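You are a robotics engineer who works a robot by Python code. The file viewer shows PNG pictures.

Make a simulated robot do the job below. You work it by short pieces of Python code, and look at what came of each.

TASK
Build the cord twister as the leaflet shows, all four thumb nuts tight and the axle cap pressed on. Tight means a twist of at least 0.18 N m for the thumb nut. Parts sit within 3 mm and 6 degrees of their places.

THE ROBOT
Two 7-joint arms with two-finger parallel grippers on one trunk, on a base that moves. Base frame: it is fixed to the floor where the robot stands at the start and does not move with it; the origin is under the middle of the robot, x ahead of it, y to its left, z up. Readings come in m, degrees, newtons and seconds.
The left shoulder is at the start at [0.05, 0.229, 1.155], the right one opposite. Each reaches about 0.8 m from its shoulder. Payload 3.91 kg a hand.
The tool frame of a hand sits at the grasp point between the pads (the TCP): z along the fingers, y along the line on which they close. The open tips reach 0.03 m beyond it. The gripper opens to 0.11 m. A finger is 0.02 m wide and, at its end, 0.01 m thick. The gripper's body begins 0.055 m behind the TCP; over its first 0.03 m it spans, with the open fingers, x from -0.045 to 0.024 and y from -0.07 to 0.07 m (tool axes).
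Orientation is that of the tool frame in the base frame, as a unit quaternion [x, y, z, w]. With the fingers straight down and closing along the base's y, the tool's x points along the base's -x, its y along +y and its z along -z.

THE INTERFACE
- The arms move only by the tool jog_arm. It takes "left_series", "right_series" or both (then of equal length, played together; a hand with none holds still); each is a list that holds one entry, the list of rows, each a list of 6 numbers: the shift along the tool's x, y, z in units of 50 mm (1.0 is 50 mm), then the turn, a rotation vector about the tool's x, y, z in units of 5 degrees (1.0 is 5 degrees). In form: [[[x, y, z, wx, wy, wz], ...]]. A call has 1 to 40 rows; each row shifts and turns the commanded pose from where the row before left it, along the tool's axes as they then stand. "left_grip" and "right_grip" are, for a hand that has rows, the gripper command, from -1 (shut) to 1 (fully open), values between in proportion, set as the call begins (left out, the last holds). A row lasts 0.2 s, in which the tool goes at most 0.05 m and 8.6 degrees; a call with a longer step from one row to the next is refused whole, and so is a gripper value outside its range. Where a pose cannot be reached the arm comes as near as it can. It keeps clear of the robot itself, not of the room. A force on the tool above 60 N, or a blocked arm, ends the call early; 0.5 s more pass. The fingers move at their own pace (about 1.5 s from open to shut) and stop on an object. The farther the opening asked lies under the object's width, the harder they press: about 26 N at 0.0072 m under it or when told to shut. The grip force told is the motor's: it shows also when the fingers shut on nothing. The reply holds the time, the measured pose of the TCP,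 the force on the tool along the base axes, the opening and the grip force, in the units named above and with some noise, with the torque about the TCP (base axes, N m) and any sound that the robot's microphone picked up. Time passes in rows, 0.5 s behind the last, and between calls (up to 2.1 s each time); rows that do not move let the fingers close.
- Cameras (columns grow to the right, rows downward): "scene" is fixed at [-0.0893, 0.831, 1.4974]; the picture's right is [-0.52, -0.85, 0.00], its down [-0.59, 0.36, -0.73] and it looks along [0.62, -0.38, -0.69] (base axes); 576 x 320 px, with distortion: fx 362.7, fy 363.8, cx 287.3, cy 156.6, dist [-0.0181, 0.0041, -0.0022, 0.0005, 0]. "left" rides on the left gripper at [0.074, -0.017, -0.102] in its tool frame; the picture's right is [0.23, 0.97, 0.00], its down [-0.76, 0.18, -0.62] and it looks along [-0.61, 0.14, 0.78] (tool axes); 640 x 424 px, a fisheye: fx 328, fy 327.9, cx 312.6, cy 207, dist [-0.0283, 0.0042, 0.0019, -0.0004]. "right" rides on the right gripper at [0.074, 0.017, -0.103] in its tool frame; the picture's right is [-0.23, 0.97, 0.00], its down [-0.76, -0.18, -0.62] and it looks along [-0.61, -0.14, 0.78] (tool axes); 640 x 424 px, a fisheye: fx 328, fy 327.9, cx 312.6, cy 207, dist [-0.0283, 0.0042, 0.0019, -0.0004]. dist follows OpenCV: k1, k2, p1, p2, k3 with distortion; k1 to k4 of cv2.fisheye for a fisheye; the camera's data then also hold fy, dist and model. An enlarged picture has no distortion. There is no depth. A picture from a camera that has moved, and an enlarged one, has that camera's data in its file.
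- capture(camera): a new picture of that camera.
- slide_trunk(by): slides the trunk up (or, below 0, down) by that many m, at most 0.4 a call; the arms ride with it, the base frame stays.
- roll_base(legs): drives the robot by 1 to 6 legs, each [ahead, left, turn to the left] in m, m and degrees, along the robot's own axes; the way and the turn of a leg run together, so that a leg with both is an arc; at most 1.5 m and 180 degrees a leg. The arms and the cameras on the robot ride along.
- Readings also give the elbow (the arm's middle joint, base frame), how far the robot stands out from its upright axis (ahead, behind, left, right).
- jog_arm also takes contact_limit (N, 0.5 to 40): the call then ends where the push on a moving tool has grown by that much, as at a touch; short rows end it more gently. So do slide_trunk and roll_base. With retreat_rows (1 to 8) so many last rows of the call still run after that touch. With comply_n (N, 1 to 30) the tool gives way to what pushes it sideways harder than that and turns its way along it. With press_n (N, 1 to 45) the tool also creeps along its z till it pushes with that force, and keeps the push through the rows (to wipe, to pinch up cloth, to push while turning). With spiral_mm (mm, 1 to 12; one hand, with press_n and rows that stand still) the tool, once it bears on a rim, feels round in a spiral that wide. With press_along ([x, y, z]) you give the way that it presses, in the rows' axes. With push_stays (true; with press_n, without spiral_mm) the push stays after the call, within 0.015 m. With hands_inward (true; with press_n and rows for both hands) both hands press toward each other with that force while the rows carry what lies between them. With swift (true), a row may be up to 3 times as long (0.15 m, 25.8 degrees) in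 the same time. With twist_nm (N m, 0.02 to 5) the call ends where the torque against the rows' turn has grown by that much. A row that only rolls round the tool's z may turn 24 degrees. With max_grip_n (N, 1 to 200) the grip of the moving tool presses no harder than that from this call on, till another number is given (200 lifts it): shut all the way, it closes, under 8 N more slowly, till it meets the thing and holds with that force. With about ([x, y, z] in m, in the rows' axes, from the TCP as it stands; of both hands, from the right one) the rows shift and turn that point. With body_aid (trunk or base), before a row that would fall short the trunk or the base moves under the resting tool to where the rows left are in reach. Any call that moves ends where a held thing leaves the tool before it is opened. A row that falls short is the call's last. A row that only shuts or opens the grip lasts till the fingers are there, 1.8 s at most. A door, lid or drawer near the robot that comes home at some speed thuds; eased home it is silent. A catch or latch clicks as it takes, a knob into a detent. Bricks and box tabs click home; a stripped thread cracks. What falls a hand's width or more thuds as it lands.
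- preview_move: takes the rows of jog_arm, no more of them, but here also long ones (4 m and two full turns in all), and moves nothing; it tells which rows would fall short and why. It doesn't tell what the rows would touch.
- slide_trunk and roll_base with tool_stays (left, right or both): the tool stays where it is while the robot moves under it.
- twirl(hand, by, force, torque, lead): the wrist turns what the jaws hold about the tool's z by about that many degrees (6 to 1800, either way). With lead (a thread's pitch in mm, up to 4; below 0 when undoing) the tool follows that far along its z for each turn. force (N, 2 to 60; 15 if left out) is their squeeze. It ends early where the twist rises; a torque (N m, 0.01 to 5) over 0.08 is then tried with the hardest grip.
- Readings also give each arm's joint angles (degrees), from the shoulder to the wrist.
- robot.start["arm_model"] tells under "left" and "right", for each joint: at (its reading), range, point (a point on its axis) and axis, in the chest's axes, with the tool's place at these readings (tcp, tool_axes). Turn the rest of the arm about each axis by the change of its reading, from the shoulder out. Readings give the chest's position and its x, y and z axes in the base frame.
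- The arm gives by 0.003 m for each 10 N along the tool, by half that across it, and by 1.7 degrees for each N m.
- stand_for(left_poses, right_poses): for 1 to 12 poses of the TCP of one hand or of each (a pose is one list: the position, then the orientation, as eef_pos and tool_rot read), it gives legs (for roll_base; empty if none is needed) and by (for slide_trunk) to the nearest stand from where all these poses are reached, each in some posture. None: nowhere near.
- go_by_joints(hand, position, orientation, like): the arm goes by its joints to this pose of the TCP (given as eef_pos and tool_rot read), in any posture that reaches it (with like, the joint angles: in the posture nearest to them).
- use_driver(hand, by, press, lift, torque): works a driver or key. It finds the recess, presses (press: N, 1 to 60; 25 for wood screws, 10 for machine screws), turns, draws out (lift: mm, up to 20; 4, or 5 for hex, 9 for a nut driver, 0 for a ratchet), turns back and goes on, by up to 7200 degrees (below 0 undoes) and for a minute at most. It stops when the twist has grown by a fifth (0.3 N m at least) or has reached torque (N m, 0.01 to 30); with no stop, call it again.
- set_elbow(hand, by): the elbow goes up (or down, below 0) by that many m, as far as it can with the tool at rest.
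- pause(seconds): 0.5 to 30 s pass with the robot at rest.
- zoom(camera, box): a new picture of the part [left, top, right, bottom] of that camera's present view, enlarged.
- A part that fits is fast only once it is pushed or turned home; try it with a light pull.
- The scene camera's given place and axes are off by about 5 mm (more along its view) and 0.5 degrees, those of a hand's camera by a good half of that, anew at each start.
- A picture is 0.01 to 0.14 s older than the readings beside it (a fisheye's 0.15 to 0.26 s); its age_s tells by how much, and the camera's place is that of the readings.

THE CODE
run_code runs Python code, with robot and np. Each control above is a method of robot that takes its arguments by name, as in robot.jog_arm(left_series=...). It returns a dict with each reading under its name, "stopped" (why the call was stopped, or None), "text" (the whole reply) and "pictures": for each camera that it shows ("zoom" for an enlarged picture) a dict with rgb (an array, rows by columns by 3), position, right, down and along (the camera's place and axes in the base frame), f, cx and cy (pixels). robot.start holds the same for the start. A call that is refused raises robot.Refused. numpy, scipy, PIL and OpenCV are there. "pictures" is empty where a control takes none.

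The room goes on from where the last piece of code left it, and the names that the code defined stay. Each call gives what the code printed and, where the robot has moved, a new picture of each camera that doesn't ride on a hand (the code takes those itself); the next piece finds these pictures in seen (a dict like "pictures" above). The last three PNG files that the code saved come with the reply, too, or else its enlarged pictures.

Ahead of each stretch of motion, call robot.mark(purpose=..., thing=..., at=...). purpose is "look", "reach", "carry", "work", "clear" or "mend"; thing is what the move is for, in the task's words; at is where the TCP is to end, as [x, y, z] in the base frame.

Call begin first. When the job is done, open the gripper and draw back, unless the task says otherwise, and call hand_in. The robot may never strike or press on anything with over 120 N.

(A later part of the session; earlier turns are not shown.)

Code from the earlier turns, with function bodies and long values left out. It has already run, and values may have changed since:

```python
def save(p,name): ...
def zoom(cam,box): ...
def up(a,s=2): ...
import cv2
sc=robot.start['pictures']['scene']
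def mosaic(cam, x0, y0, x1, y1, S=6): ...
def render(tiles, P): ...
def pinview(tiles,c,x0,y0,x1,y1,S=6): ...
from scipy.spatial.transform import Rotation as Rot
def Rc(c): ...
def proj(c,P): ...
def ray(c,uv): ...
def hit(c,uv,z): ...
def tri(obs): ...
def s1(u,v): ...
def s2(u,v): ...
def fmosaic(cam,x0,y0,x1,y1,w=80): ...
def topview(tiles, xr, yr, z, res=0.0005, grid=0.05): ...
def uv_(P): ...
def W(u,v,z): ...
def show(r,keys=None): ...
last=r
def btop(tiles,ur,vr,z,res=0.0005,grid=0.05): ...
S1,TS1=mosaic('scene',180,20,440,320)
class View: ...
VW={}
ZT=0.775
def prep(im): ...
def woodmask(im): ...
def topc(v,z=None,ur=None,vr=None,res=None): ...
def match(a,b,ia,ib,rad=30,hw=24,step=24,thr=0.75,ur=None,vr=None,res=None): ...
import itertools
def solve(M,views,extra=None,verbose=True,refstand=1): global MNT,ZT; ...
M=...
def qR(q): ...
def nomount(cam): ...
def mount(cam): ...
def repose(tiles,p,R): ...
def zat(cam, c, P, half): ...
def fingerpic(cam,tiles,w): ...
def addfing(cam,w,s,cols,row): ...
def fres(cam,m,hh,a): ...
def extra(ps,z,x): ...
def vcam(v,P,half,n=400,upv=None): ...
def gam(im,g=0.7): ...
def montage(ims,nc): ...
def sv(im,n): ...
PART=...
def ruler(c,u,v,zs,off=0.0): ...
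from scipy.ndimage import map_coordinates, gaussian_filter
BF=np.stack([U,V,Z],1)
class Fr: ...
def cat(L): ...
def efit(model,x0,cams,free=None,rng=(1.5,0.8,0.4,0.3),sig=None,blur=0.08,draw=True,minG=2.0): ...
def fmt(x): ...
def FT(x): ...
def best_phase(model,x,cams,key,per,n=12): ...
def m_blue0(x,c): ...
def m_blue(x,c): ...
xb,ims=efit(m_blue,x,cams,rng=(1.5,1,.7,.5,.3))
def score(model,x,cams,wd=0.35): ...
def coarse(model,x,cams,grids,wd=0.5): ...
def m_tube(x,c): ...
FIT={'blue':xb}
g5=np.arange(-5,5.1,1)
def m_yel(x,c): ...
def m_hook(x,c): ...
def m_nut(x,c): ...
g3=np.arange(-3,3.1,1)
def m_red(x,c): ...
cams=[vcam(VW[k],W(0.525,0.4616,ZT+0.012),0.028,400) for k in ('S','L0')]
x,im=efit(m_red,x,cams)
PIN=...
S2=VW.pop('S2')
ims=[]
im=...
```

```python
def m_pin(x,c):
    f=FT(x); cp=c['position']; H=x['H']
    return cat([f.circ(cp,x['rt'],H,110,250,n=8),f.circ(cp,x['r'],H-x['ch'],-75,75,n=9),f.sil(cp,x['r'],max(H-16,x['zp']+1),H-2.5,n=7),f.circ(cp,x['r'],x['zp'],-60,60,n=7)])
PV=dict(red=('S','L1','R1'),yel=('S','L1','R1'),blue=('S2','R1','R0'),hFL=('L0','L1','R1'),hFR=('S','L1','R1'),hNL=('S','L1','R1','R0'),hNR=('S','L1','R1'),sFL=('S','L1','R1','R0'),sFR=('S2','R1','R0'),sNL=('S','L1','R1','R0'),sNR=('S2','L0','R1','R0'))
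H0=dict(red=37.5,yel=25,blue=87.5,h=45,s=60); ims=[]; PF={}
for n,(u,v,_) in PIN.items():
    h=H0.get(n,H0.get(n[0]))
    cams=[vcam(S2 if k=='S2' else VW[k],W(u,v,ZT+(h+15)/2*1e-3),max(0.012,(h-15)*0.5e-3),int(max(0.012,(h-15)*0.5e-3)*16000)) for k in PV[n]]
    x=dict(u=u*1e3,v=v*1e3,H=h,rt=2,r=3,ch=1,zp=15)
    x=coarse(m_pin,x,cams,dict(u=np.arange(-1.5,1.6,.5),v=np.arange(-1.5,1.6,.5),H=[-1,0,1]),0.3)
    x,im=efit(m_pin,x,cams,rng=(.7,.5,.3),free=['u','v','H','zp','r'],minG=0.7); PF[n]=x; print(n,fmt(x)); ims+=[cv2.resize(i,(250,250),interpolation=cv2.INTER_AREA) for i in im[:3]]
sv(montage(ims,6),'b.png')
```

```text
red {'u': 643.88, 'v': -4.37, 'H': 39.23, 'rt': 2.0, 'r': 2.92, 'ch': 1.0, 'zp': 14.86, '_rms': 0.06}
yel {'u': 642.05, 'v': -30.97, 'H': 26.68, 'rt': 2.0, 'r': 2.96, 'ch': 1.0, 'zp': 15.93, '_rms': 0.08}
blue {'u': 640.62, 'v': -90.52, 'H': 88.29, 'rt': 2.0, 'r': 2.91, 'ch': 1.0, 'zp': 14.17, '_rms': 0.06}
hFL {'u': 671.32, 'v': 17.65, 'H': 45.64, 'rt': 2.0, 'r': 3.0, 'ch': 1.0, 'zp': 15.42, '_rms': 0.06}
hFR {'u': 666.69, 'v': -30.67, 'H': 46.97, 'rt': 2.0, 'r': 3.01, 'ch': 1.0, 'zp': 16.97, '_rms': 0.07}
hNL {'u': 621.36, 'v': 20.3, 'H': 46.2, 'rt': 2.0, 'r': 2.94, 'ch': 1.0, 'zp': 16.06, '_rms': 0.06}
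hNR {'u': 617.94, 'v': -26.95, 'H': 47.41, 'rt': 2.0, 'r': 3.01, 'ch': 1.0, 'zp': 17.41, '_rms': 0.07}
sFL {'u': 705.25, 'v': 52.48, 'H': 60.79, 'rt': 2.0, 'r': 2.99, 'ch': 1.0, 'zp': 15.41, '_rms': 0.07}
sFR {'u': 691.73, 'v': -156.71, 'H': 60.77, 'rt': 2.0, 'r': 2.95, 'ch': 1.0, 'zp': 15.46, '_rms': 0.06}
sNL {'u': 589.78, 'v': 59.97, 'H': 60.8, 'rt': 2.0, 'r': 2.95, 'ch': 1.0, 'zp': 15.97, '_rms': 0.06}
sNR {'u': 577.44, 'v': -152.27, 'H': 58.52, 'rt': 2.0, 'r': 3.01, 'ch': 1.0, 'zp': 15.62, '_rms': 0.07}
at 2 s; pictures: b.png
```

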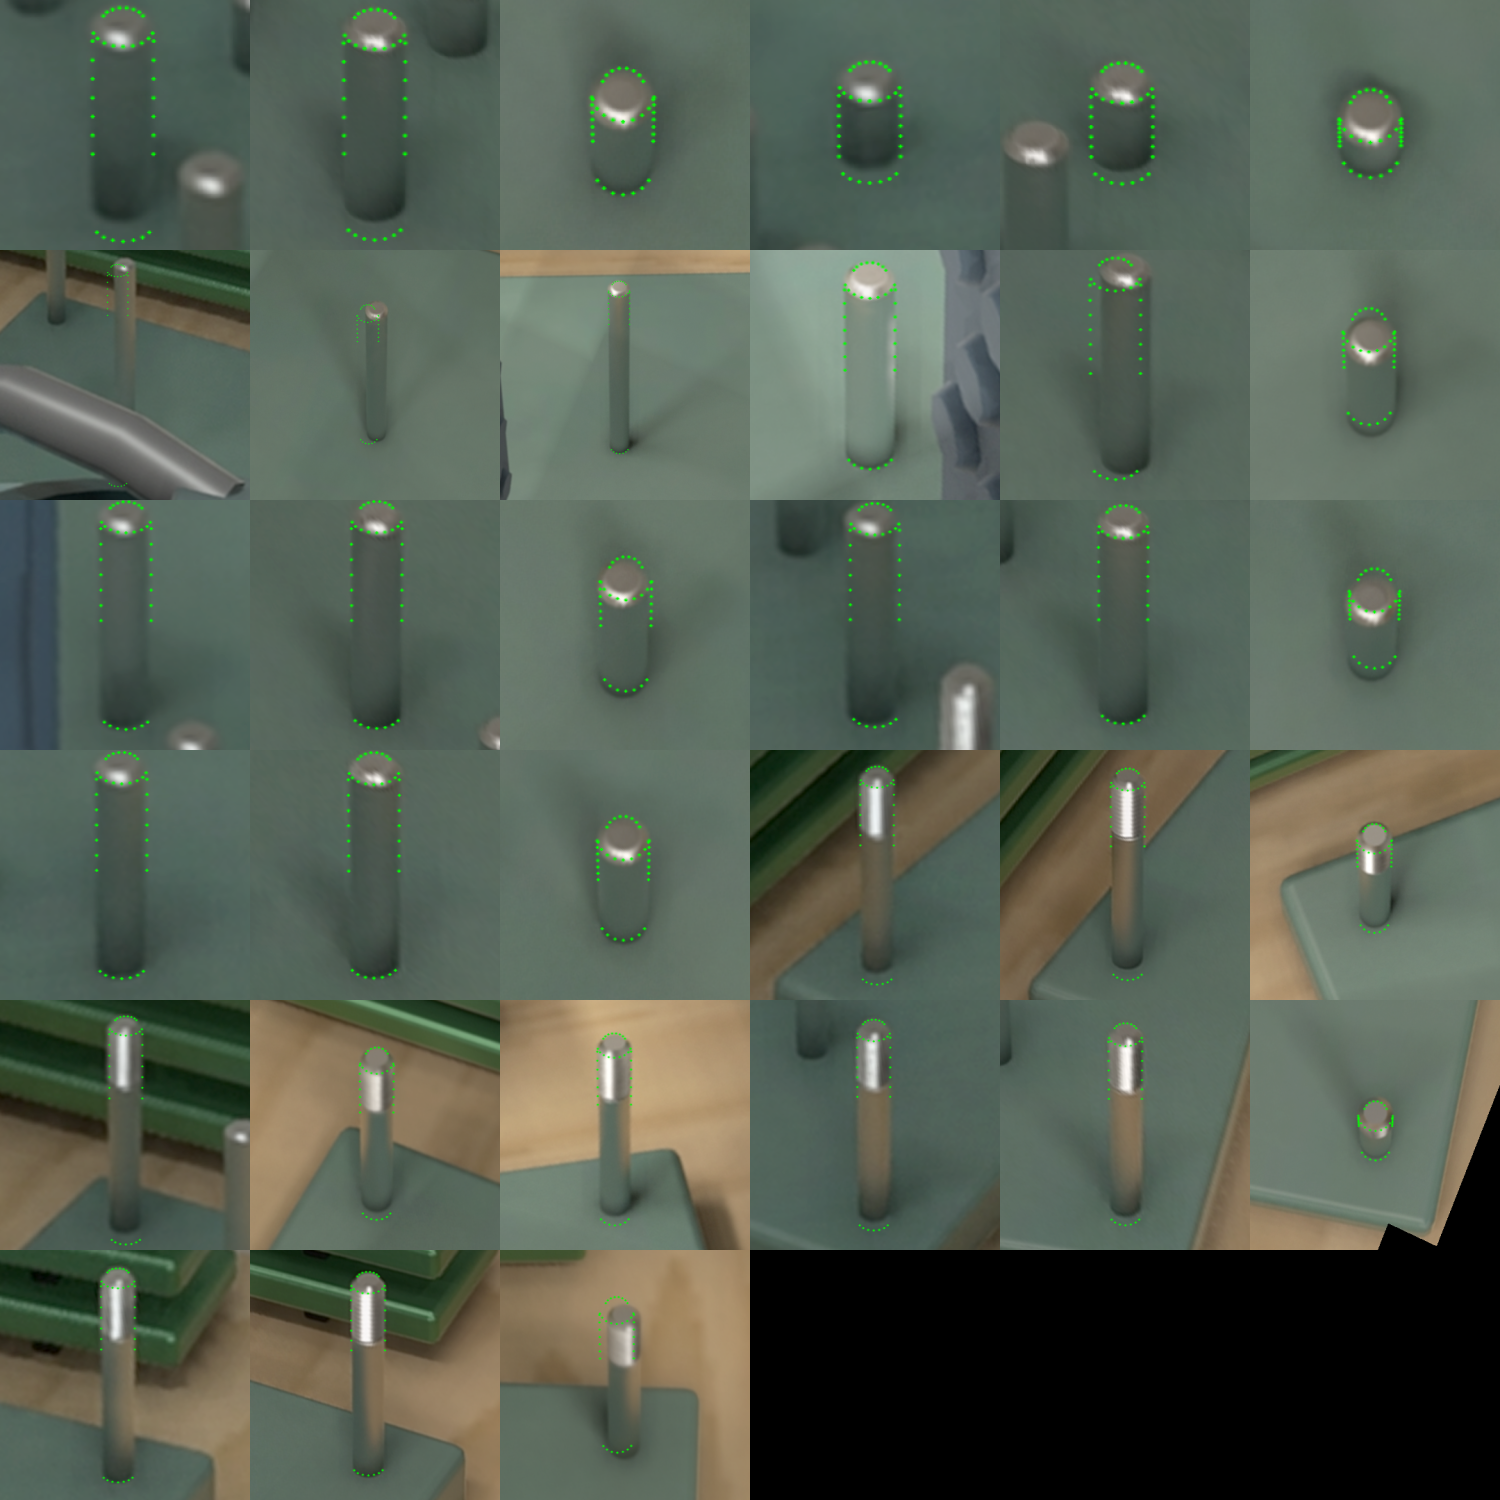

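```python
def layout(x):
    h=x['h']; return dict(red=(0,0,x['Hr']),yel=(0,-x['dy'],x['Hy']),blue=(0,-x['db'],x['Hb']),hFL=(h,h,x['Hh']),hFR=(h,-h,x['Hh']),hNL=(-h,h,x['Hh']),hNR=(-h,-h,x['Hh']),
      sFL=(x['sa'],x['sl'],x['Hs']),sFR=(x['sa'],-x['sr'],x['Hs']),sNL=(-x['sa'],x['sl'],x['Hs']),sNR=(-x['sa'],-x['sr'],x['Hs']))
def Rz(d): return Rot.from_euler('z',d,degrees=True).as_matrix()
def basefr(x): return Fr(W(x['u']*1e-3,x['v']*1e-3,ZT+x.get('z0',0)*1e-3),BF@Rz(x['yaw']))
def m_base(x,c):
    f=basefr(x); cp=c['position']; a,b,H=layout(x)[c['pin']]; at=(a,b)
    L=[f.circ(cp,x['rt'],H,120,240,n=7,at=at),f.circ(cp,x['r'],H-x['ch'],-75,75,n=9,at=at),f.sil(cp,x['r'],max(H-12,x['zp']+1),H-2,n=6,at=at)]
    if c.get('foot',True): L.append(f.circ(cp,x['r'] if c['pin'][0]!='s' else 2.8,x['zp'],-60,60,n=7,at=at))
    return cat(L)
def pinW(n,x=None,z=None):
    x=x or BASE; a,b,H=layout(x)[n]; return basefr(x).w([a,b,H if z is None else z])
xB=dict(u=643.9,v=-4.3,yaw=-3.7,h=24.4,dy=27,db=87,sa=58,sl=60.6,sr=149.2,Hr=39.2,Hy=26.8,Hb=89.5,Hh=46.7,Hs=60.8,zp=18,rt=2,r=3,ch=1)
cams=[]
for n in PIN:
    H=layout(xB)[n][2]; half=max(0.012,(H-15)*0.55e-3)
    for k in PV[n]:
        c=vcam(S2 if k=='S2' else VW[k],pinW(n,xB,(H+18)/2),half,int(half*16000)); c['pin']=n; cams.append(c)
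BASE,im=efit(m_base,xB,cams,rng=(1,.7,.5,.3,.3),minG=0.7); print(fmt(BASE))
sv(montage([cv2.resize(i,(200,200),interpolation=cv2.INTER_AREA) for i in im],9),'b.png')
for n in PIN: print(n,uv_(pinW(n)))
```

```text
{'u': 643.64, 'v': -3.53, 'yaw': -3.71, 'h': 24.35, 'dy': 26.94, 'db': 86.87, 'sa': 57.86, 'sl': 59.89, 'sr': 149.71, 'Hr': 39.91, 'Hy': 27.11, 'Hb': 91.31, 'Hh': 47.9, 'Hs': 60.77, 'zp': 17.91, 'rt': 2.06, 'r': 2.96, 'ch': 1.08, '_rms': 0.05}
red [ 0.6436 -0.0035  0.8291]
yel [ 0.6419 -0.0304  0.8163]
blue [ 0.638  -0.0902  0.8805]
hFL [0.6695 0.0192 0.8371]
hFR [ 0.6664 -0.0294  0.8371]
hNL [0.6209 0.0223 0.8371]
hNR [ 0.6178 -0.0263  0.8371]
sFL [0.7053 0.0525 0.8499]
sFR [ 0.6917 -0.1567  0.8499]
sNL [0.5898 0.06   0.8499]
sNR [ 0.5762 -0.1492  0.8499]
at 2 s; pictures: b.png
```

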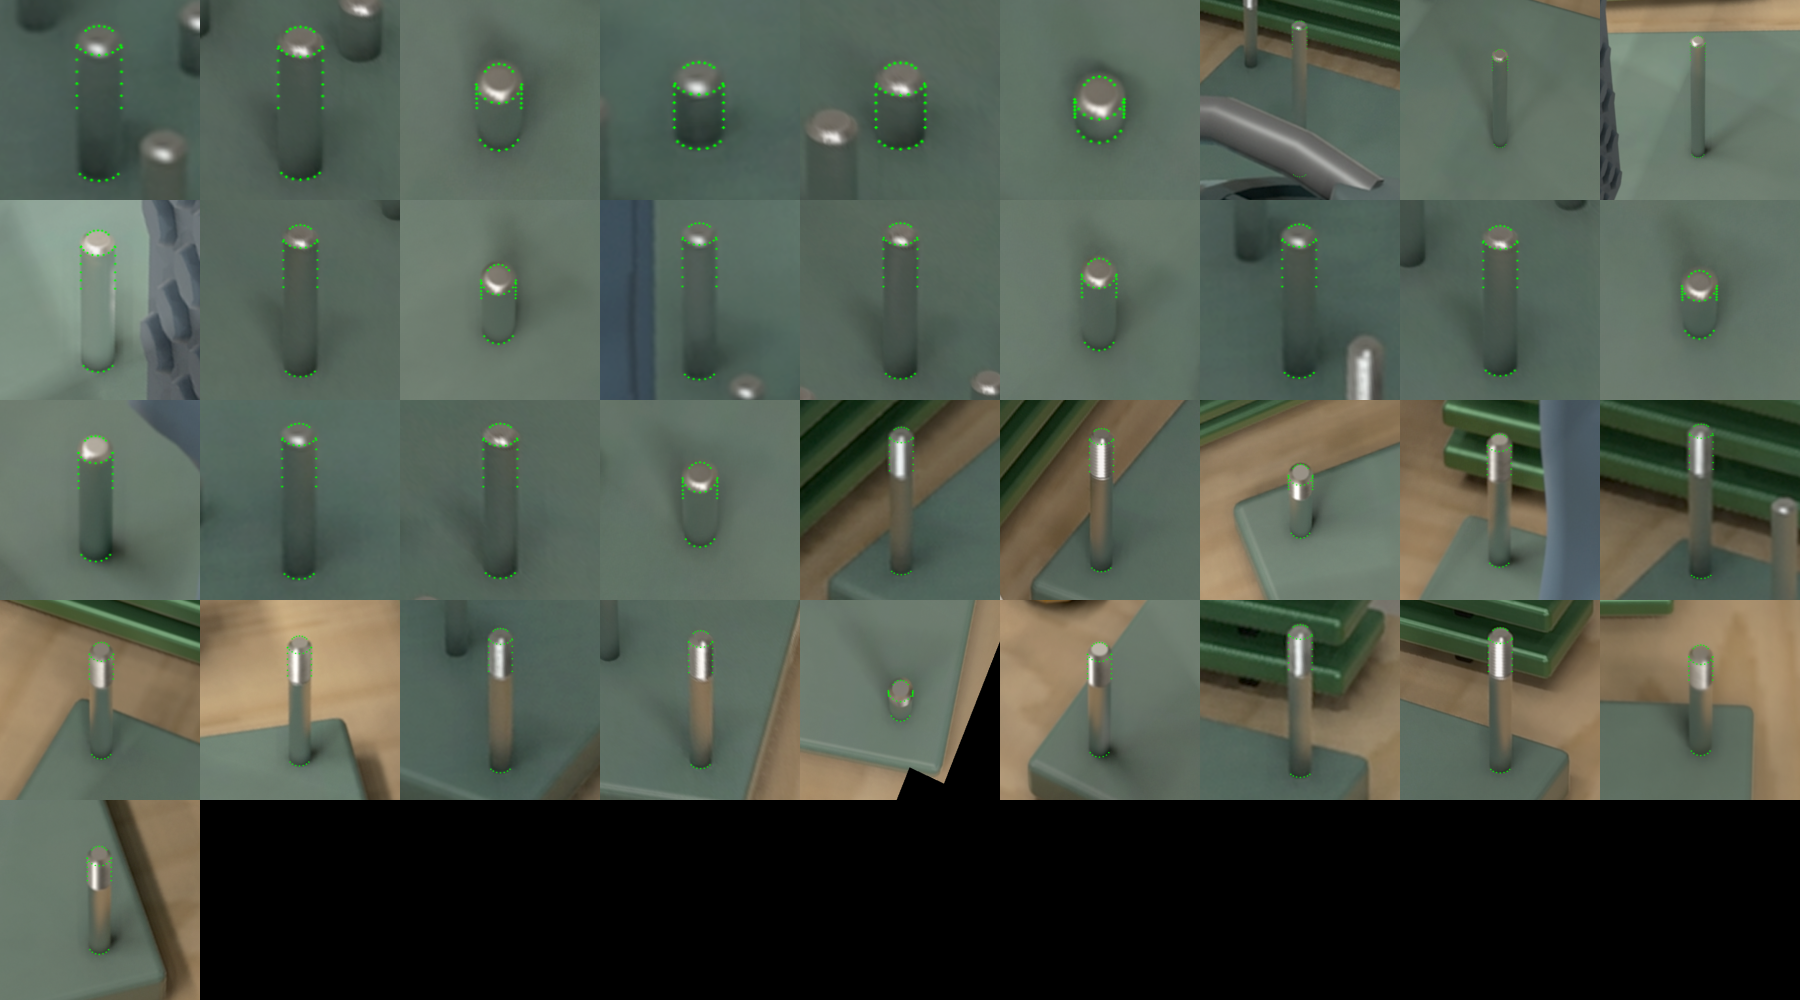

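```python
cS,cR0=VW['S'].c(),VW['R0'].c()
for n,a,b in [('lamp base',(505,64),(57,215)),('cup',(469,63),(113,227))]:
    X,e=tri([(cS,a),(cR0,b)]); print(n,uv_(X),e)
pw=zoom('right',[0,0,640,100]); sv(pw['rgb'],'a.png')
for uv in [(15,311)]:
    d=ray(cR0,uv); print([uv_(cR0['position']+d*t) for t in (0.5,0.6,0.7)])
print(tri([(cS,(523,0)),(cR0,(15,311))]))
AM=robot.start['arm_model']
def fk(hand,q,r=None):
    r=r or last; m=AM[hand]; R=np.eye(3); t=np.zeros(3); pts=[]
    for a0,a,p,ax in zip(m['at'],q,m['point'],m['axis']):
        p=np.array(p); pts.append(R@p+t); Rj=Rot.from_rotvec(np.radians(a-a0)*np.array(ax)/np.linalg.norm(ax)).as_matrix()
        t=R@(p-Rj@p)+t; R=R@Rj
    C=np.array(r['chest axes']).T; cp=np.array(r['chest position'])
    return cp+C@(R@np.array(m['tcp'])+t),C@R@np.array(m['tool_axes']).T,[cp+C@p for p in pts]
D0=np.diag([-1.,1,-1])
def TR_(yaw=0,tilt=0,roll=0): return BF@Rz(yaw)@D0@Rot.from_euler('yx',[tilt,roll],degrees=True).as_matrix()
def meas(hand,r=None): r=r or last; return np.array(r[hand+'_eef_pos'],float),qR(r[hand+'_tool_rot'])
def angs(R):
    A=BF.T@R@D0; e=Rot.from_matrix(A).as_euler('ZYX',degrees=True); return e.round(2)
from scipy.spatial.transform import Slerp
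def path(p0,R0,wps,n=None,vmax=0.042,wmax=7.5,blend=0.035,minrows=2):
    # wps: list of (pos,R); corners are rounded; smooth start and stop
    P=[p0]+[np.asarray(w[0],float) for w in wps]; Rs=Rot.from_matrix([R0]+[w[1] for w in wps])
    seg=[max(np.linalg.norm(P[i+1]-P[i])/vmax,np.degrees((Rs[i].inv()*Rs[i+1]).magnitude())/wmax,1e-4) for i in range(len(wps))]
    S=np.r_[0,np.cumsum(seg)]; sl=Slerp(S,Rs); Pm=np.array(P)
    def lin(s): return np.array([np.interp(s,S,Pm[:,k]) for k in range(3)])
    def pos(s):
        for i in range(1,len(S)-1):
            b=min(blend/vmax,seg[i-1]/2,seg[i]/2)
            if abs(s-S[i])<b:
                t=(s-S[i]+b)/(2*b); return (1-t)**2*lin(S[i]-b)+2*t*(1-t)*Pm[i]+t*t*lin(S[i]+b)
        return lin(s)
    tot=S[-1]; n=n or max(minrows,int(np.ceil(tot+min(2.5,1+tot)-0.5)))
    ramp=min(2.5,max(n-tot,0.01),n/2); tt=np.linspace(0,n,400); vv=np.minimum(1,np.minimum(tt,n-tt)/ramp); ss=np.cumsum(vv); ss=(ss-ss[0])/(ss[-1]-ss[0])*tot
    sk=np.interp(np.arange(1,n+1),tt,ss); sk[-1]=tot
    return [(pos(s),sl(min(s,tot)).as_matrix()) for s in sk]
def torows(p,R,poses):
    rows=[]
    for p2,R2 in poses:
        rows.append([float(a) for a in np.r_[R.T@(p2-p)/0.05,np.degrees(Rot.from_matrix(R.T@R2).as_rotvec())/5]]); p,R=p2,R2
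    return rows
CUR={}
def g_(w): return float(np.clip(w/0.055-1,-1,1))
def brief(r,hands=('left','right')):
    for h in hands:
        p,R=meas(h,r); print(h,'uvz',(uv_(p)*1e3).round(1),'ang',angs(R),'F',(BF.T@np.array(r[h+'_contact_force'])).round(1),'M',(BF.T@np.array(r[h+'_moment'])).round(2),'w',r[h+'_gripper_width'],r[h+'_gripper_force'],'q',r[h+'_joint angles'],'elb',uv_(r[h+'_elbow']).round(2))
    ex=[l for l in r['text'].split('\n') if not l.startswith(('left_','right_','clock','trunk travel','robot x','stands out','chest '))]
    print('t',r['clock'],'chest z',r['chest position'][2],'stopped:',r['stopped'],ex)
def plan(left=None,right=None,n=None,hold=0,pre=0,**kw):
    ps={h:w for h,w in (('left',left),('right',right)) if w is not None}
    n=n or max(len(path(*CUR[h],w,**kw)) for h,w in ps.items()); out={}
    for h,w in ps.items():
        po=path(*CUR[h],w,n=n,**kw); po=[CUR[h]]*pre+po+[po[-1]]*hold; out[h]=po
    return out
def preview(pl):
    print(robot.preview_move(**{h+'_series':[torows(*CUR[h],po)] for h,po in pl.items()})['text'])
def run(pl,grip=None,quiet=False,**kw):
    global last
    a={h+'_series':[torows(*CUR[h],po)] for h,po in pl.items()}
    for h,w in (grip or {}).items(): a[h+'_grip']=g_(w)
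    r=robot.jog_arm(**a,**kw); last=r
    for h,po in pl.items():
        CUR[h]=po[-1]; p,R=meas(h,r); e=uv_(p-po[-1][0])*1e3
        if not quiet: print(h,'err mm',e.round(1))
        if r['stopped'] or np.linalg.norm(e)>4: CUR[h]=(p,R)
    if not quiet: brief(r,tuple(pl))
    return r
def toolpose(v):
    pm,Rm=mount(v.cam); R=v.R@Rm.T; return v.p-R@pm,R
for h,k in (('left','L1'),('right','R1')):
    CUR[h]=toolpose(VW[k]); print(uv_(CUR[h][0]),angs(CUR[h][1]),uv_(fk(h,last[h+'_joint angles'])[0]))
brief(last)
def m_crank(x,c):
    f=Fr(W(x['u']*1e-3,x['v']*1e-3,ZT+x.get('z0',0)*1e-3),BF@Rz(x['yaw'])); cp=c['position']
    return cat([f.poly(6,x['Rx'],x['px'],x['H']),f.circ(cp,x['r'],x['H']),f.circ(cp,x['r'],0,-50,50),f.sil(cp,x['rk'],12,26,at=(x['L'],0)),f.seg([16,x['w'],x['t']],[38,x['w'],x['t']],8),f.seg([16,-x['w'],x['t']],[38,-x['w'],x['t']],8)])
cams=[vcam(VW[k],W(0.541,0.308,ZT+0.01),0.045,500) for k in ('S','L0','R0')]
x=dict(u=532.5,v=286,yaw=72.5,Rx=8.5,px=0,H=10,r=12,rk=8.5,L=48,w=7,t=6)
x=coarse(m_crank,x,cams,dict(u=g3[1:-1],v=g3[1:-1],H=[-2,0,2],px=[0,15,30,45]))
x,im=efit(m_crank,x,cams,rng=(2,1.5,1,.6,.3)); FIT['crank']=x; print(fmt(x)); sv(montage(im,3),'b.png')
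```

```text
lamp base [ 0.3124 -0.7016  0.8106] [np.float64(0.0005404997316722029), np.float64(0.0005404997316721612)]
cup [ 0.4144 -0.5435  0.8505] [np.float64(6.102583261315629e-06), np.float64(6.102583261439924e-06)]
[array([ 0.3443, -0.5474,  1.0843]), array([ 0.3448, -0.6438,  1.0576]), array([ 0.3453, -0.7402,  1.031 ])]
(array([ 0.5988, -0.5597,  1.0306]), [np.float64(0.00044515548577732904), np.float64(0.00044515548577671576)])
[0.6125 0.446  1.063 ] [-0.69 -0.02 -0.02] [0.6137 0.4467 1.0627]
[0.6562 0.0906 1.1159] [-0.71 -0.06  0.04] [0.6575 0.0904 1.1162]
left uvz [ 612.5  446.1 1062. ] ang [-0.8  0.   0. ] F [ 1.5 -0.4 -0.7] M [ 0.   -0.02  0.01] w 0.11 0.1 q [-11.0, 108.9, 17.4, 112.2, 109.4, -88.2, 26.6] elb [0.34 0.57 1.26]
right uvz [ 656.1   90.7 1115.8] ang [-0.8  0.   0. ] F [-0.3 -0.4  0.4] M [ 0.    0.01 -0.02] w 0.1098 0.1 q [103.6, 5.2, -78.8, 83.8, -77.6, 103.5, -98.6] elb [ 0.59 -0.19  1.23]
t 2.1 chest z 1.1552 stopped: None []
{'u': 531.92, 'v': 286.15, 'yaw': 71.61, 'Rx': 8.45, 'px': 29.93, 'H': 11.79, 'r': 11.93, 'rk': 8.47, 'L': 49.87, 'w': 7.54, 't': 4.19, '_rms': 0.07}
at 2 s; pictures: a.png, b.png
```

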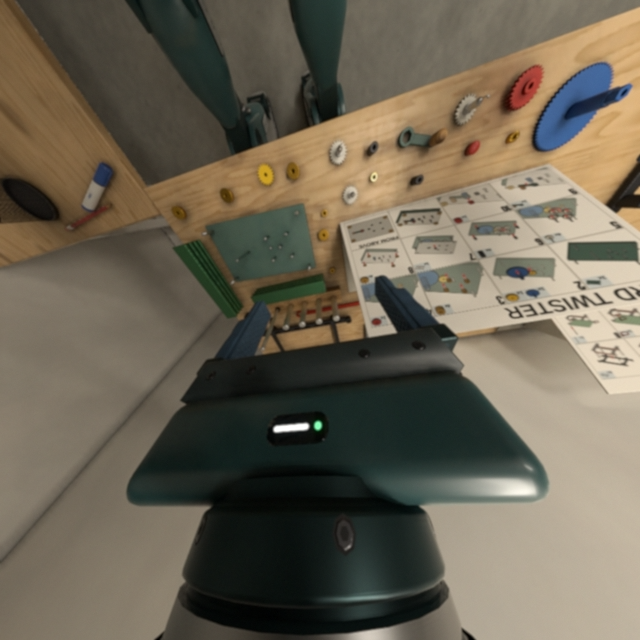

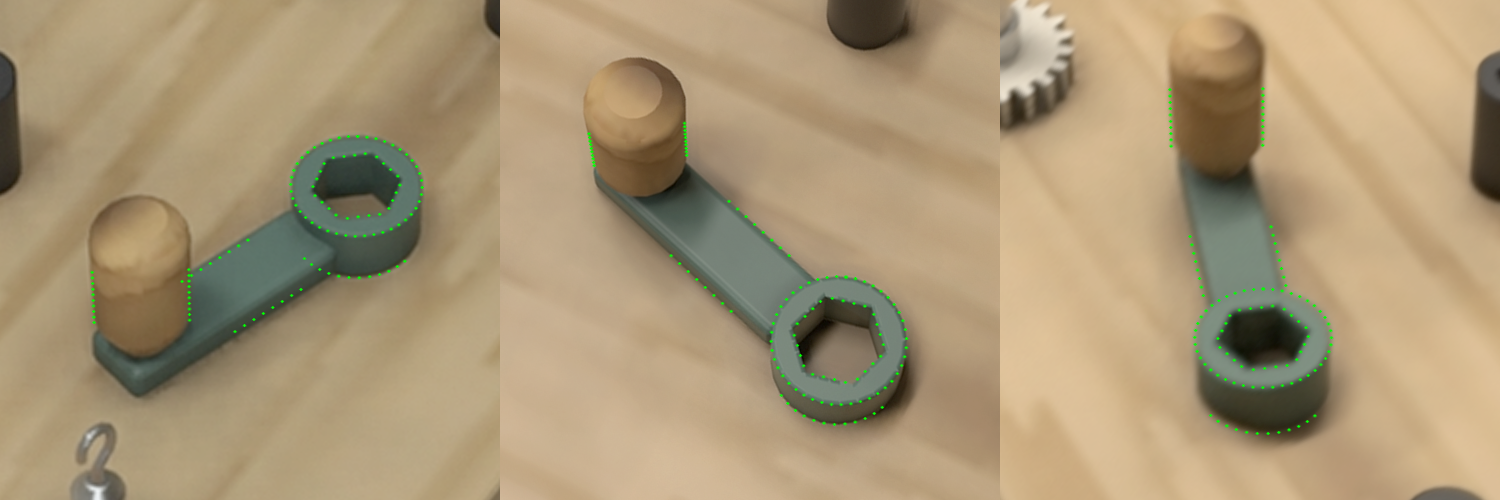

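```python
def PW(n,z): return W(FIT[n]['u']*1e-3,FIT[n]['v']*1e-3,ZT+z*1e-3)
pl=plan(left=[(PW('blue',135),TR_(0)),(PW('blue',56),TR_(0))],right=[(W(0.69,-0.19,1.10),TR_(0))])
print(len(pl['left'])); preview(pl)
# check of the following carry
p0=CUR['left']; 
po=path(*pl['left'][-1],[(PW('blue',175),TR_(0)),(pinW('blue',z=175),TR_(-4)),(pinW('blue',z=75),TR_(-4))])
po2=path(*pl['right'][-1],[(W(0.58,-0.36,1.03),TR_(70,20))],n=len(po))
print(len(po)); preview({'left':pl['left']+po,'right':pl['right']+po2}) if len(po)+len(pl['left'])<=40 else print('long')
```

```text
9
every row is in reach
23
right hand would fall short: row 22, 23, 24, 25, 26, 27, 28, 29, 30, 31 (row 22: joint 6, 7 at its end (1 is at the shoulder); short by 0.003 m and 1.0 degrees; another posture of the arm reaches the last pose; with body_aid the robot looks for a place from which the rows are in reach)
at 2 s; pictures: scene
```

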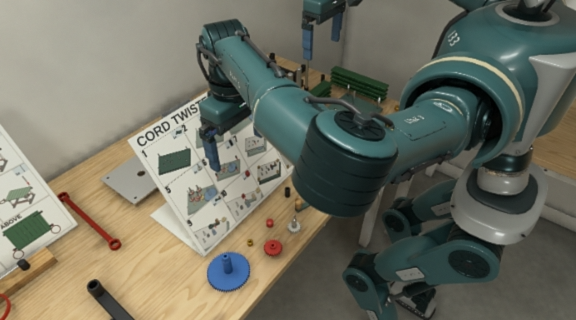

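```python
pl=plan(left=[(PW('blue',135),TR_(0)),(PW('blue',56),TR_(0))],right=[(W(0.66,-0.37,1.09),TR_(-12))])
t=robot.preview_move(**{h+'_series':[torows(*CUR[h],po)] for h,po in pl.items()})['text']; print(len(pl['left']),t)
if 'every row' in t:
    robot.mark(purpose='reach',thing='blue gear',at=PW('blue',56).tolist())
    r=run(pl,grip=dict(left=0.04,right=0.03))
```

```text
13 every row is in reach
left err mm [0.8 2.  0.9]
right err mm [0.3 0.6 0.8]
left uvz [569.9 561.1 846.1] ang [-0.21  0.13 -0.09] F [ 0.1 -0.6  0.9] M [-0.03  0.   -0.02] w 0.0398 0.1 q [-24.4, 67.3, 21.0, 102.6, 68.9, -89.8, 4.3] elb [0.27 0.57 1.04]
right uvz [ 660.3 -369.4 1090.8] ang [-11.79  -0.34  -0.03] F [ 0.2 -1.2 -0.1] M [ 0.01 -0.    0.02] w 0.0296 0.1 q [106.2, 72.7, -86.8, 97.2, -82.8, 107.6, -143.0] elb [ 0.39 -0.47  1.19]
t 5.2 chest z 1.1534 stopped: None ["left joints allow a turn about the tool's z of: [180.0, -180.0]", "right joints allow a turn about the tool's z of: [310.0, -30.0]"]
at 5 s; pictures: scene
```

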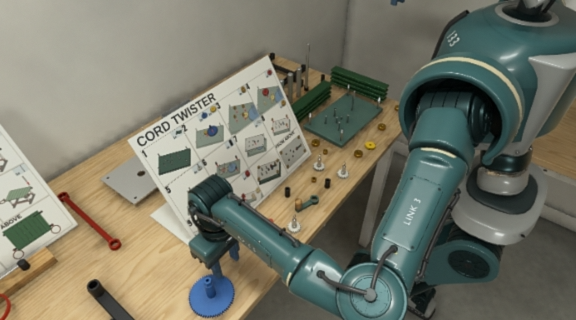

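```python
STAND=1
def snap(cam,name,box=None,w=130,pts=(),half=50):
    base=robot.capture(camera=cam)['pictures'][cam]; tiles=[]
    if box is not None:
        x0,y0,x1,y1=box; nx=int(np.ceil((x1-x0-w)/(w*0.9)))+1; ny=int(np.ceil((y1-y0-w)/(w*0.9)))+1
        for y in np.linspace(y0,max(y0,y1-w),max(1,ny)):
            for x in np.linspace(x0,max(x0,x1-w),max(1,nx)): tiles.append(zoom(cam,[x,y,x+w,y+w]))
    v=View(name,cam,base,tiles); v.stand=STAND
    if cam=='scene': v.p=VW['S'].p; v.R=VW['S'].R
    else:
        m=MNT[cam]; v.p=v.p0+v.R0@m[:3]*1e-3; v.R=v.R0@Rot.from_rotvec(np.radians(m[3:])).as_matrix()
    for P in pts: addtile(v,P,half)
    v.read=last; return v
def addtile(v,P,half=50):
    u,w=proj(v.c(),P); Wd,H=(576,320) if v.cam=='scene' else (640,424)
    hx,hy=(half,half*320/576) if v.cam=='scene' else (half,half)
    u=np.clip(u,hx,Wd-hx); w=np.clip(w,hy,H-hy); v.tiles.append(zoom(v.cam,[u-hx,w-hy,u+hx,w+hy]))
VW['L2']=snap('left','L2',(0,0,640,280)); VW['R2']=snap('right','R2',(200,0,640,280),w=100)
_,TS3=mosaic('scene',270,40,400,170); S3=View('S3','scene',sc,TS3); S3.p=VW['S'].p; S3.R=VW['S'].R
sv(VW['L2'].base['rgb'],'l.png')
sv(btop(VW['R2'].T(),(0.5,1.05),(-0.32,0.2),ZT,0.0005),'r.png')
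sv(fingerpic('left',VW['L2'].tiles,0.04)[:500],'f.png')
```

```text
at 5 s; pictures: l.png, r.png, f.png
```

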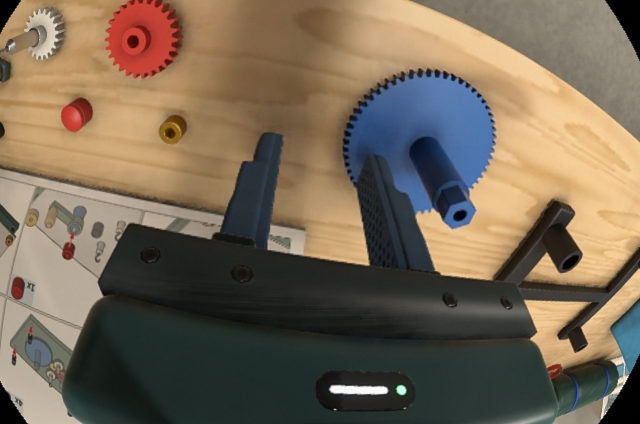

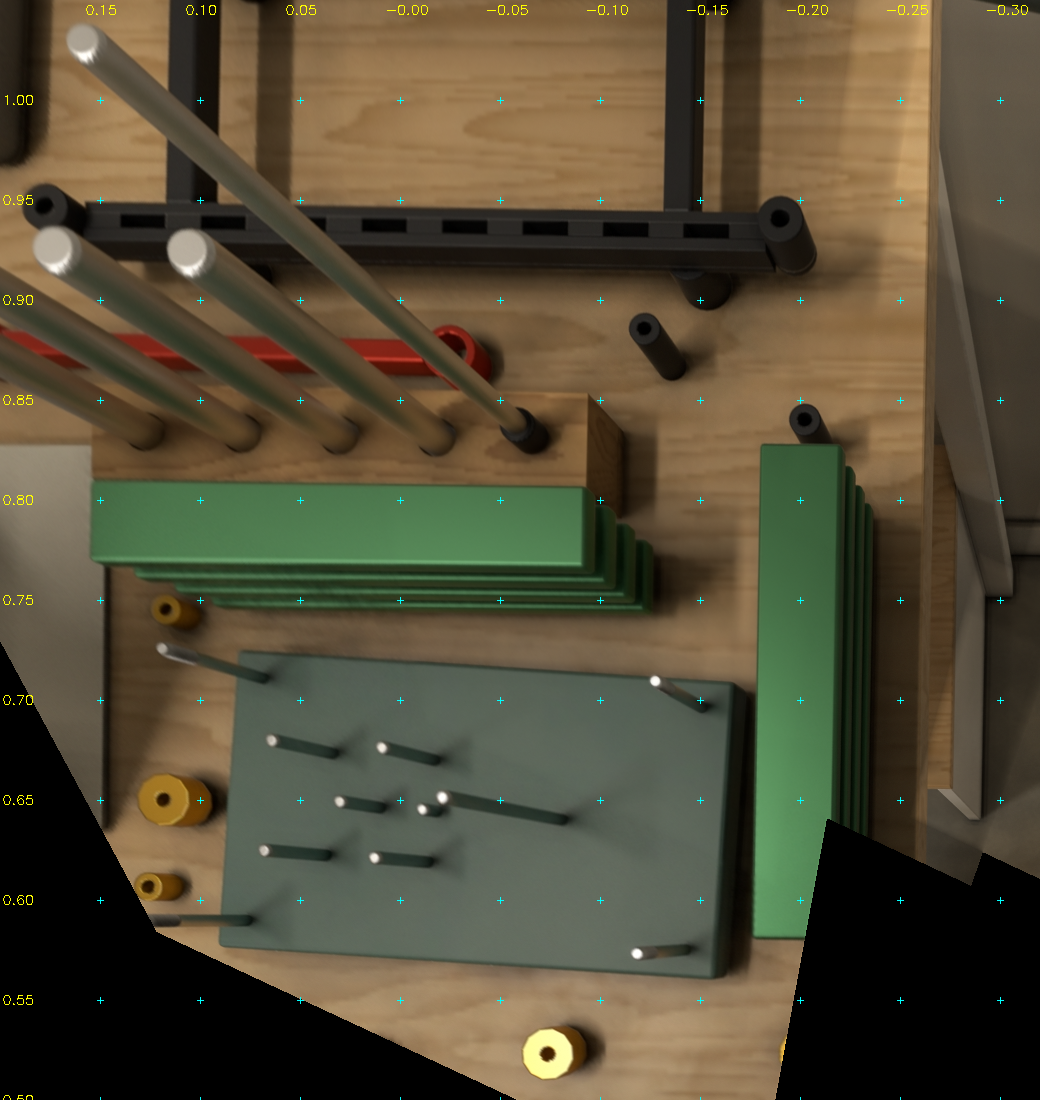

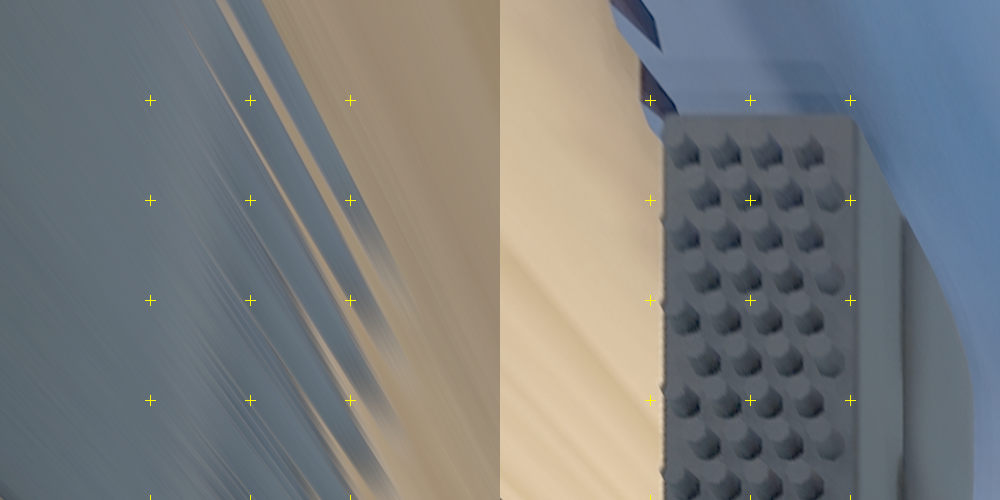

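```python
p=zoom('scene',[150,200,290,320]); sv(p['rgb'],'a.png')
c=robot.capture(camera='left')['pictures']['left']; print(c['age_s'],uv_(c['position']),uv_(VW['L2'].p0)); im=c['rgb'].copy()
for n,z in (('blue',64),('red',24),('sp1',10),('cap',13)):
    q=proj(VW['L2'].c(),PW(n,z)); print(n,q); cv2.drawMarker(im,tuple(int(a) for a in q),(0,255,0),cv2.MARKER_CROSS,11,1)
sv(im,'l.png')
sv(zoom('left',[220,40,460,280])['rgb'],'z.png')
```

```text
0.189 [0.4952 0.5447 0.9466] [0.4952 0.5447 0.9466]
blue [317.152 211.033]
red [129.2595  43.4895]
sp1 [167.1409 135.2049]
cap [ 68.5315 120.8839]
at 5 s; pictures: a.png, l.png, z.png
```

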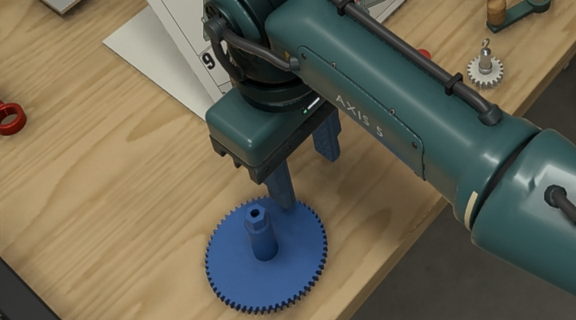

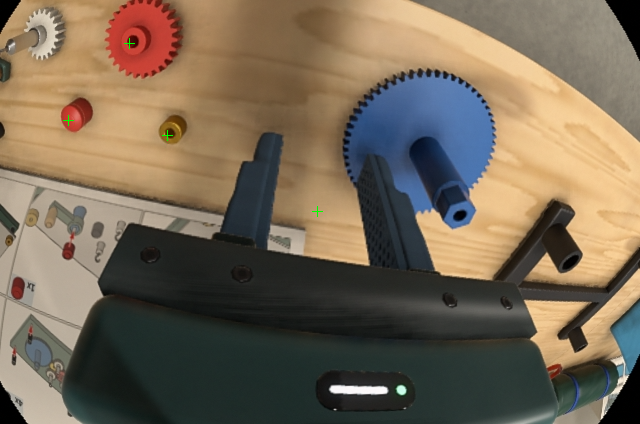

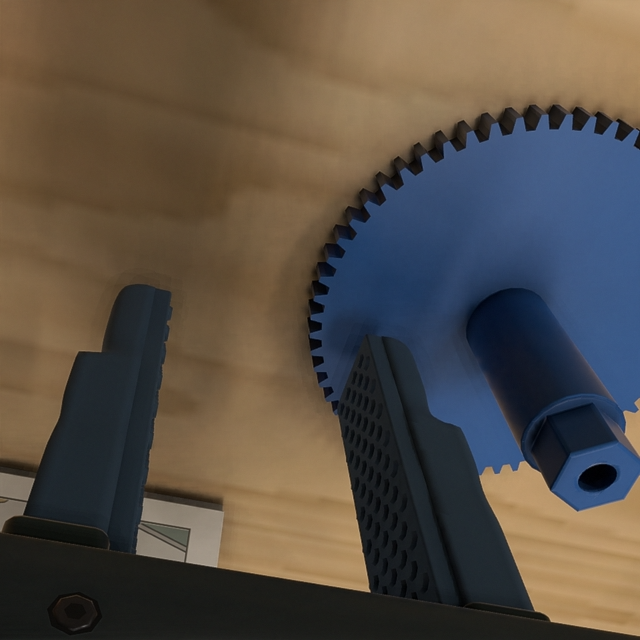

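```python
for p,R in pl['left']: print((uv_(p)*1e3-[0,0,ZT*1e3]).round(1),angs(R))
pz=zoom('scene',[150,200,290,320]); pz2=dict(pz,position=VW['S'].p,right=VW['S'].R[:,0],down=VW['S'].R[:,1],along=VW['S'].R[:,2])
X,e=tri([(pz2,(255,213)),(VW['L2'].c(),(460,215))]); print(uv_(X),e, uv_(hit(pz2,(255,213),ZT+0.064)),uv_(hit(VW['L2'].c(),(460,215),ZT+0.064)))
print(last['text'])
```

```text
[611.3 449.1 269.9] [-0.67 -0.02 -0.02]
[607.7 458.5 258.5] [-0.62 -0.02 -0.02]
[602.1 473.1 240.5] [-0.53 -0.02 -0.01]
[596.2 488.5 221.6] [-0.43 -0.01 -0.01]
[590.3 503.9 202.7] [-0.34 -0.01 -0.01]
[584.3 519.3 183.8] [-0.24 -0.01 -0.01]
[578.4 534.7 164.9] [-0.15 -0.   -0.  ]
[573.2 548.2 145.3] [-0.05 -0.   -0.  ]
[570.1 556.4 123.5] [0. 0. 0.]
[569.1 559.   99.5] [0. 0. 0.]
[569.1 559.   75.7] [0. 0. 0.]
[569.1 559.   60.9] [0. 0. 0.]
[569.1 559.   56. ] [0. 0. 0.]
[0.5586 0.6184 0.8531] [np.float64(0.0007798025650355975), np.float64(0.0007798025650356642)] [0.5594 0.6182 0.8532] [0.5576 0.6182 0.8532]
clock: 5.2
left_eef_pos: [0.3182, 0.7337, 0.8461]
left_tool_rot: [-0.189, 0.982, -0.001, -0.001]
left_contact_force: [0.3, -0.5, 0.9]
left_moment: [-0.03, -0.01, -0.02]
left_gripper_width: 0.0398
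left_gripper_force: 0.1
left_joint angles: [-24.4, 67.3, 21.0, 102.6, 68.9, -89.8, 4.3]
left_elbow: [0.0354, 0.6252, 1.0432]
right_eef_pos: [0.7506, -0.0952, 1.0908]
right_tool_rot: [-0.089, 0.996, 0.0, 0.003]
right_contact_force: [0.6, -1.0, -0.1]
right_moment: [0.01, 0.0, 0.02]
right_gripper_width: 0.0296
right_gripper_force: 0.1
right_joint angles: [106.2, 72.7, -86.8, 97.2, -82.8, 107.6, -143.0]
right_elbow: [0.5425, -0.2911, 1.1864]
left joints allow a turn about the tool's z of: [180.0, -180.0]
right joints allow a turn about the tool's z of: [310.0, -30.0]
trunk travel left (down, up): [-0.375, 0.128]
robot x, y, heading: [0.2082, 0.1363, 21.3]
stands out: [0.469, 0.295, 0.582, 0.578]
chest position: [0.2072, 0.1363, 1.1534]
chest axes: [[0.9316, 0.3634, 0.0], [-0.3634, 0.9316, 0.0], [0.0, 0.0, 1.0]]
at 5 s; pictures: 357_zoom.png
```

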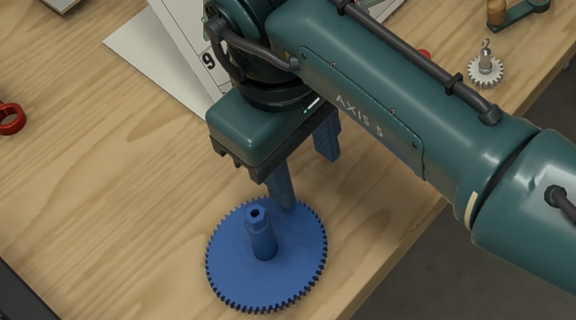

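```python
def addmatches(name,others,rad=14,hw=20,step=20):
    global M
    M=[m for m in M if name not in m[:2]]
    ta=topc(VW[name])
    for b in others:
        m=match(VW[name],VW[b],ta,topc(VW[b]),rad=rad,hw=hw,step=step); M+=m
        if m: print(name,b,len(m),(np.median([uv_(x[5]) for x in m],0)*1000).round(2),(np.std([uv_(x[5]) for x in m],0)*1000).round(2))
addmatches('L2',['S','L0','L1']); addmatches('R2',['R1','R0','S'],hw=16,step=14)
solve(M,VW,extra)
addmatches('L2',['S','L0','L1'],rad=6); addmatches('R2',['R1','R0','S'],rad=6,hw=16,step=14)
solve(M,VW,extra)
print(mount('left')[0]); p,R=toolpose(VW['L2']); print(uv_(p),angs(R))
```

```text
L2 S 79 [ 1.54 -2.22  0.  ] [0.42 1.06 0.  ]
L2 L0 224 [1.24 0.09 0.  ] [0.32 1.21 0.  ]
L2 L1 237 [1.35 0.18 0.  ] [0.29 1.37 0.  ]
R2 R1 425 [-0.57  2.85  0.  ] [0.58 1.56 0.  ]
R2 R0 186 [-0.21  2.05  0.  ] [0.63 1.77 0.  ]
R2 S 150 [-0.28  2.21  0.  ] [0.36 2.26 0.  ]
ZT 0.7877179505737725 0.5434963297659638
scene [-0.52 -0.77 -0.71  0.52 -0.16 -0.12] [0.79 0.49 0.82 0.01 0.04 0.04]
left [-4.49 -0.77 -6.24  0.02  0.09 -0.11] [0.27 0.25 0.41 0.07 0.07 0.07]
right [1.25 0.12 0.46 0.18 0.17 0.07] [0.26 0.25 0.39 0.07 0.07 0.07]
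stands [-0.44  0.33  0.02]
S [-0. -0.  0.  0. -0. -0.]
L0 [-0.27  0.03  0.66  0.    0.02  0.01]
R0 [ 0.26 -0.02 -0.27 -0.02  0.05 -0.06]
L1 [-0.32  0.52 -0.65  0.06  0.03  0.05]
R1 [-0.02 -0.63  0.52  0.03  0.02 -0.03]
L2 [ 0.41 -0.18  0.25  0.01 -0.04 -0.02]
R2 [-0.06  0.28 -0.53  0.   -0.02  0.05]
{('S', 'L0'): (524, 0.49), ('S', 'R0'): (200, 0.62), ('S', 'L1'): (373, 0.51), ('S', 'R1'): (173, 0.77), ('L0', 'R0'): (315, 0.75), ('L0', 'L1'): (622, 0.51), ('L0', 'R1'): (263, 0.65), ('R0', 'L1'): (143, 0.81), ('R0', 'R1'): (176, 0.69), ('L1', 'R1'): (136, 0.63), ('L2', 'S'): (79, 0.57), ('L2', 'L0'): (224, 0.36), ('L2', 'L1'): (237, 0.38), ('R2', 'R1'): (425, 0.72), ('R2', 'R0'): (186, 1.16), ('R2', 'S'): (150, 1.38)}
L2 S 76 [0.01 0.08 0.  ] [0.1  0.55 0.  ]
L2 L0 233 [-0.01 -0.03  0.  ] [0.1  0.47 0.  ]
L2 L1 239 [ 0.02 -0.01  0.  ] [0.13 0.41 0.  ]
R2 R1 426 [-0.    0.08  0.  ] [0.19 0.58 0.  ]
R2 R0 196 [-0.04  0.05  0.  ] [0.3  0.65 0.  ]
R2 S 147 [ 0.02 -0.05  0.  ] [0.2  0.88 0.  ]
ZT 0.7877038565862226 0.5431989716203971
scene [-0.44 -1.22 -1.    0.5  -0.16 -0.13] [0.78 0.48 0.81 0.01 0.04 0.04]
left [-4.5  -0.75 -6.27  0.02  0.09 -0.1 ] [0.27 0.25 0.41 0.07 0.07 0.07]
right [1.21 0.13 0.49 0.18 0.18 0.07] [0.26 0.25 0.39 0.07 0.07 0.07]
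stands [-0.37  0.15  0.02]
S [-0. -0.  0. -0.  0. -0.]
L0 [-0.27  0.08  0.68  0.    0.03  0.01]
R0 [ 0.26 -0.08 -0.39 -0.01  0.05 -0.06]
L1 [-0.28  0.5  -0.58  0.06  0.04  0.05]
R1 [-0.02 -0.72  0.54  0.03  0.02 -0.04]
L2 [ 0.37 -0.13  0.22  0.02 -0.05 -0.01]
R2 [-0.07  0.35 -0.49 -0.01 -0.02  0.04]
{('S', 'L0'): (524, 0.48), ('S', 'R0'): (200, 0.64), ('S', 'L1'): (373, 0.52), ('S', 'R1'): (173, 0.77), ('L0', 'R0'): (315, 0.76), ('L0', 'L1'): (622, 0.5), ('L0', 'R1'): (263, 0.65), ('R0', 'L1'): (143, 0.82), ('R0', 'R1'): (176, 0.68), ('L1', 'R1'): (136, 0.63), ('L2', 'S'): (76, 0.45), ('L2', 'L0'): (233, 0.31), ('L2', 'L1'): (239, 0.32), ('R2', 'R1'): (426, 0.71), ('R2', 'R0'): (196, 1.02), ('R2', 'S'): (147, 1.16)}
[ 0.0774 -0.0227 -0.1066]
[0.5695 0.5614 0.8446] [-0.18  0.05 -0.02]
at 5 s; pictures: none, as the robot has not moved
```

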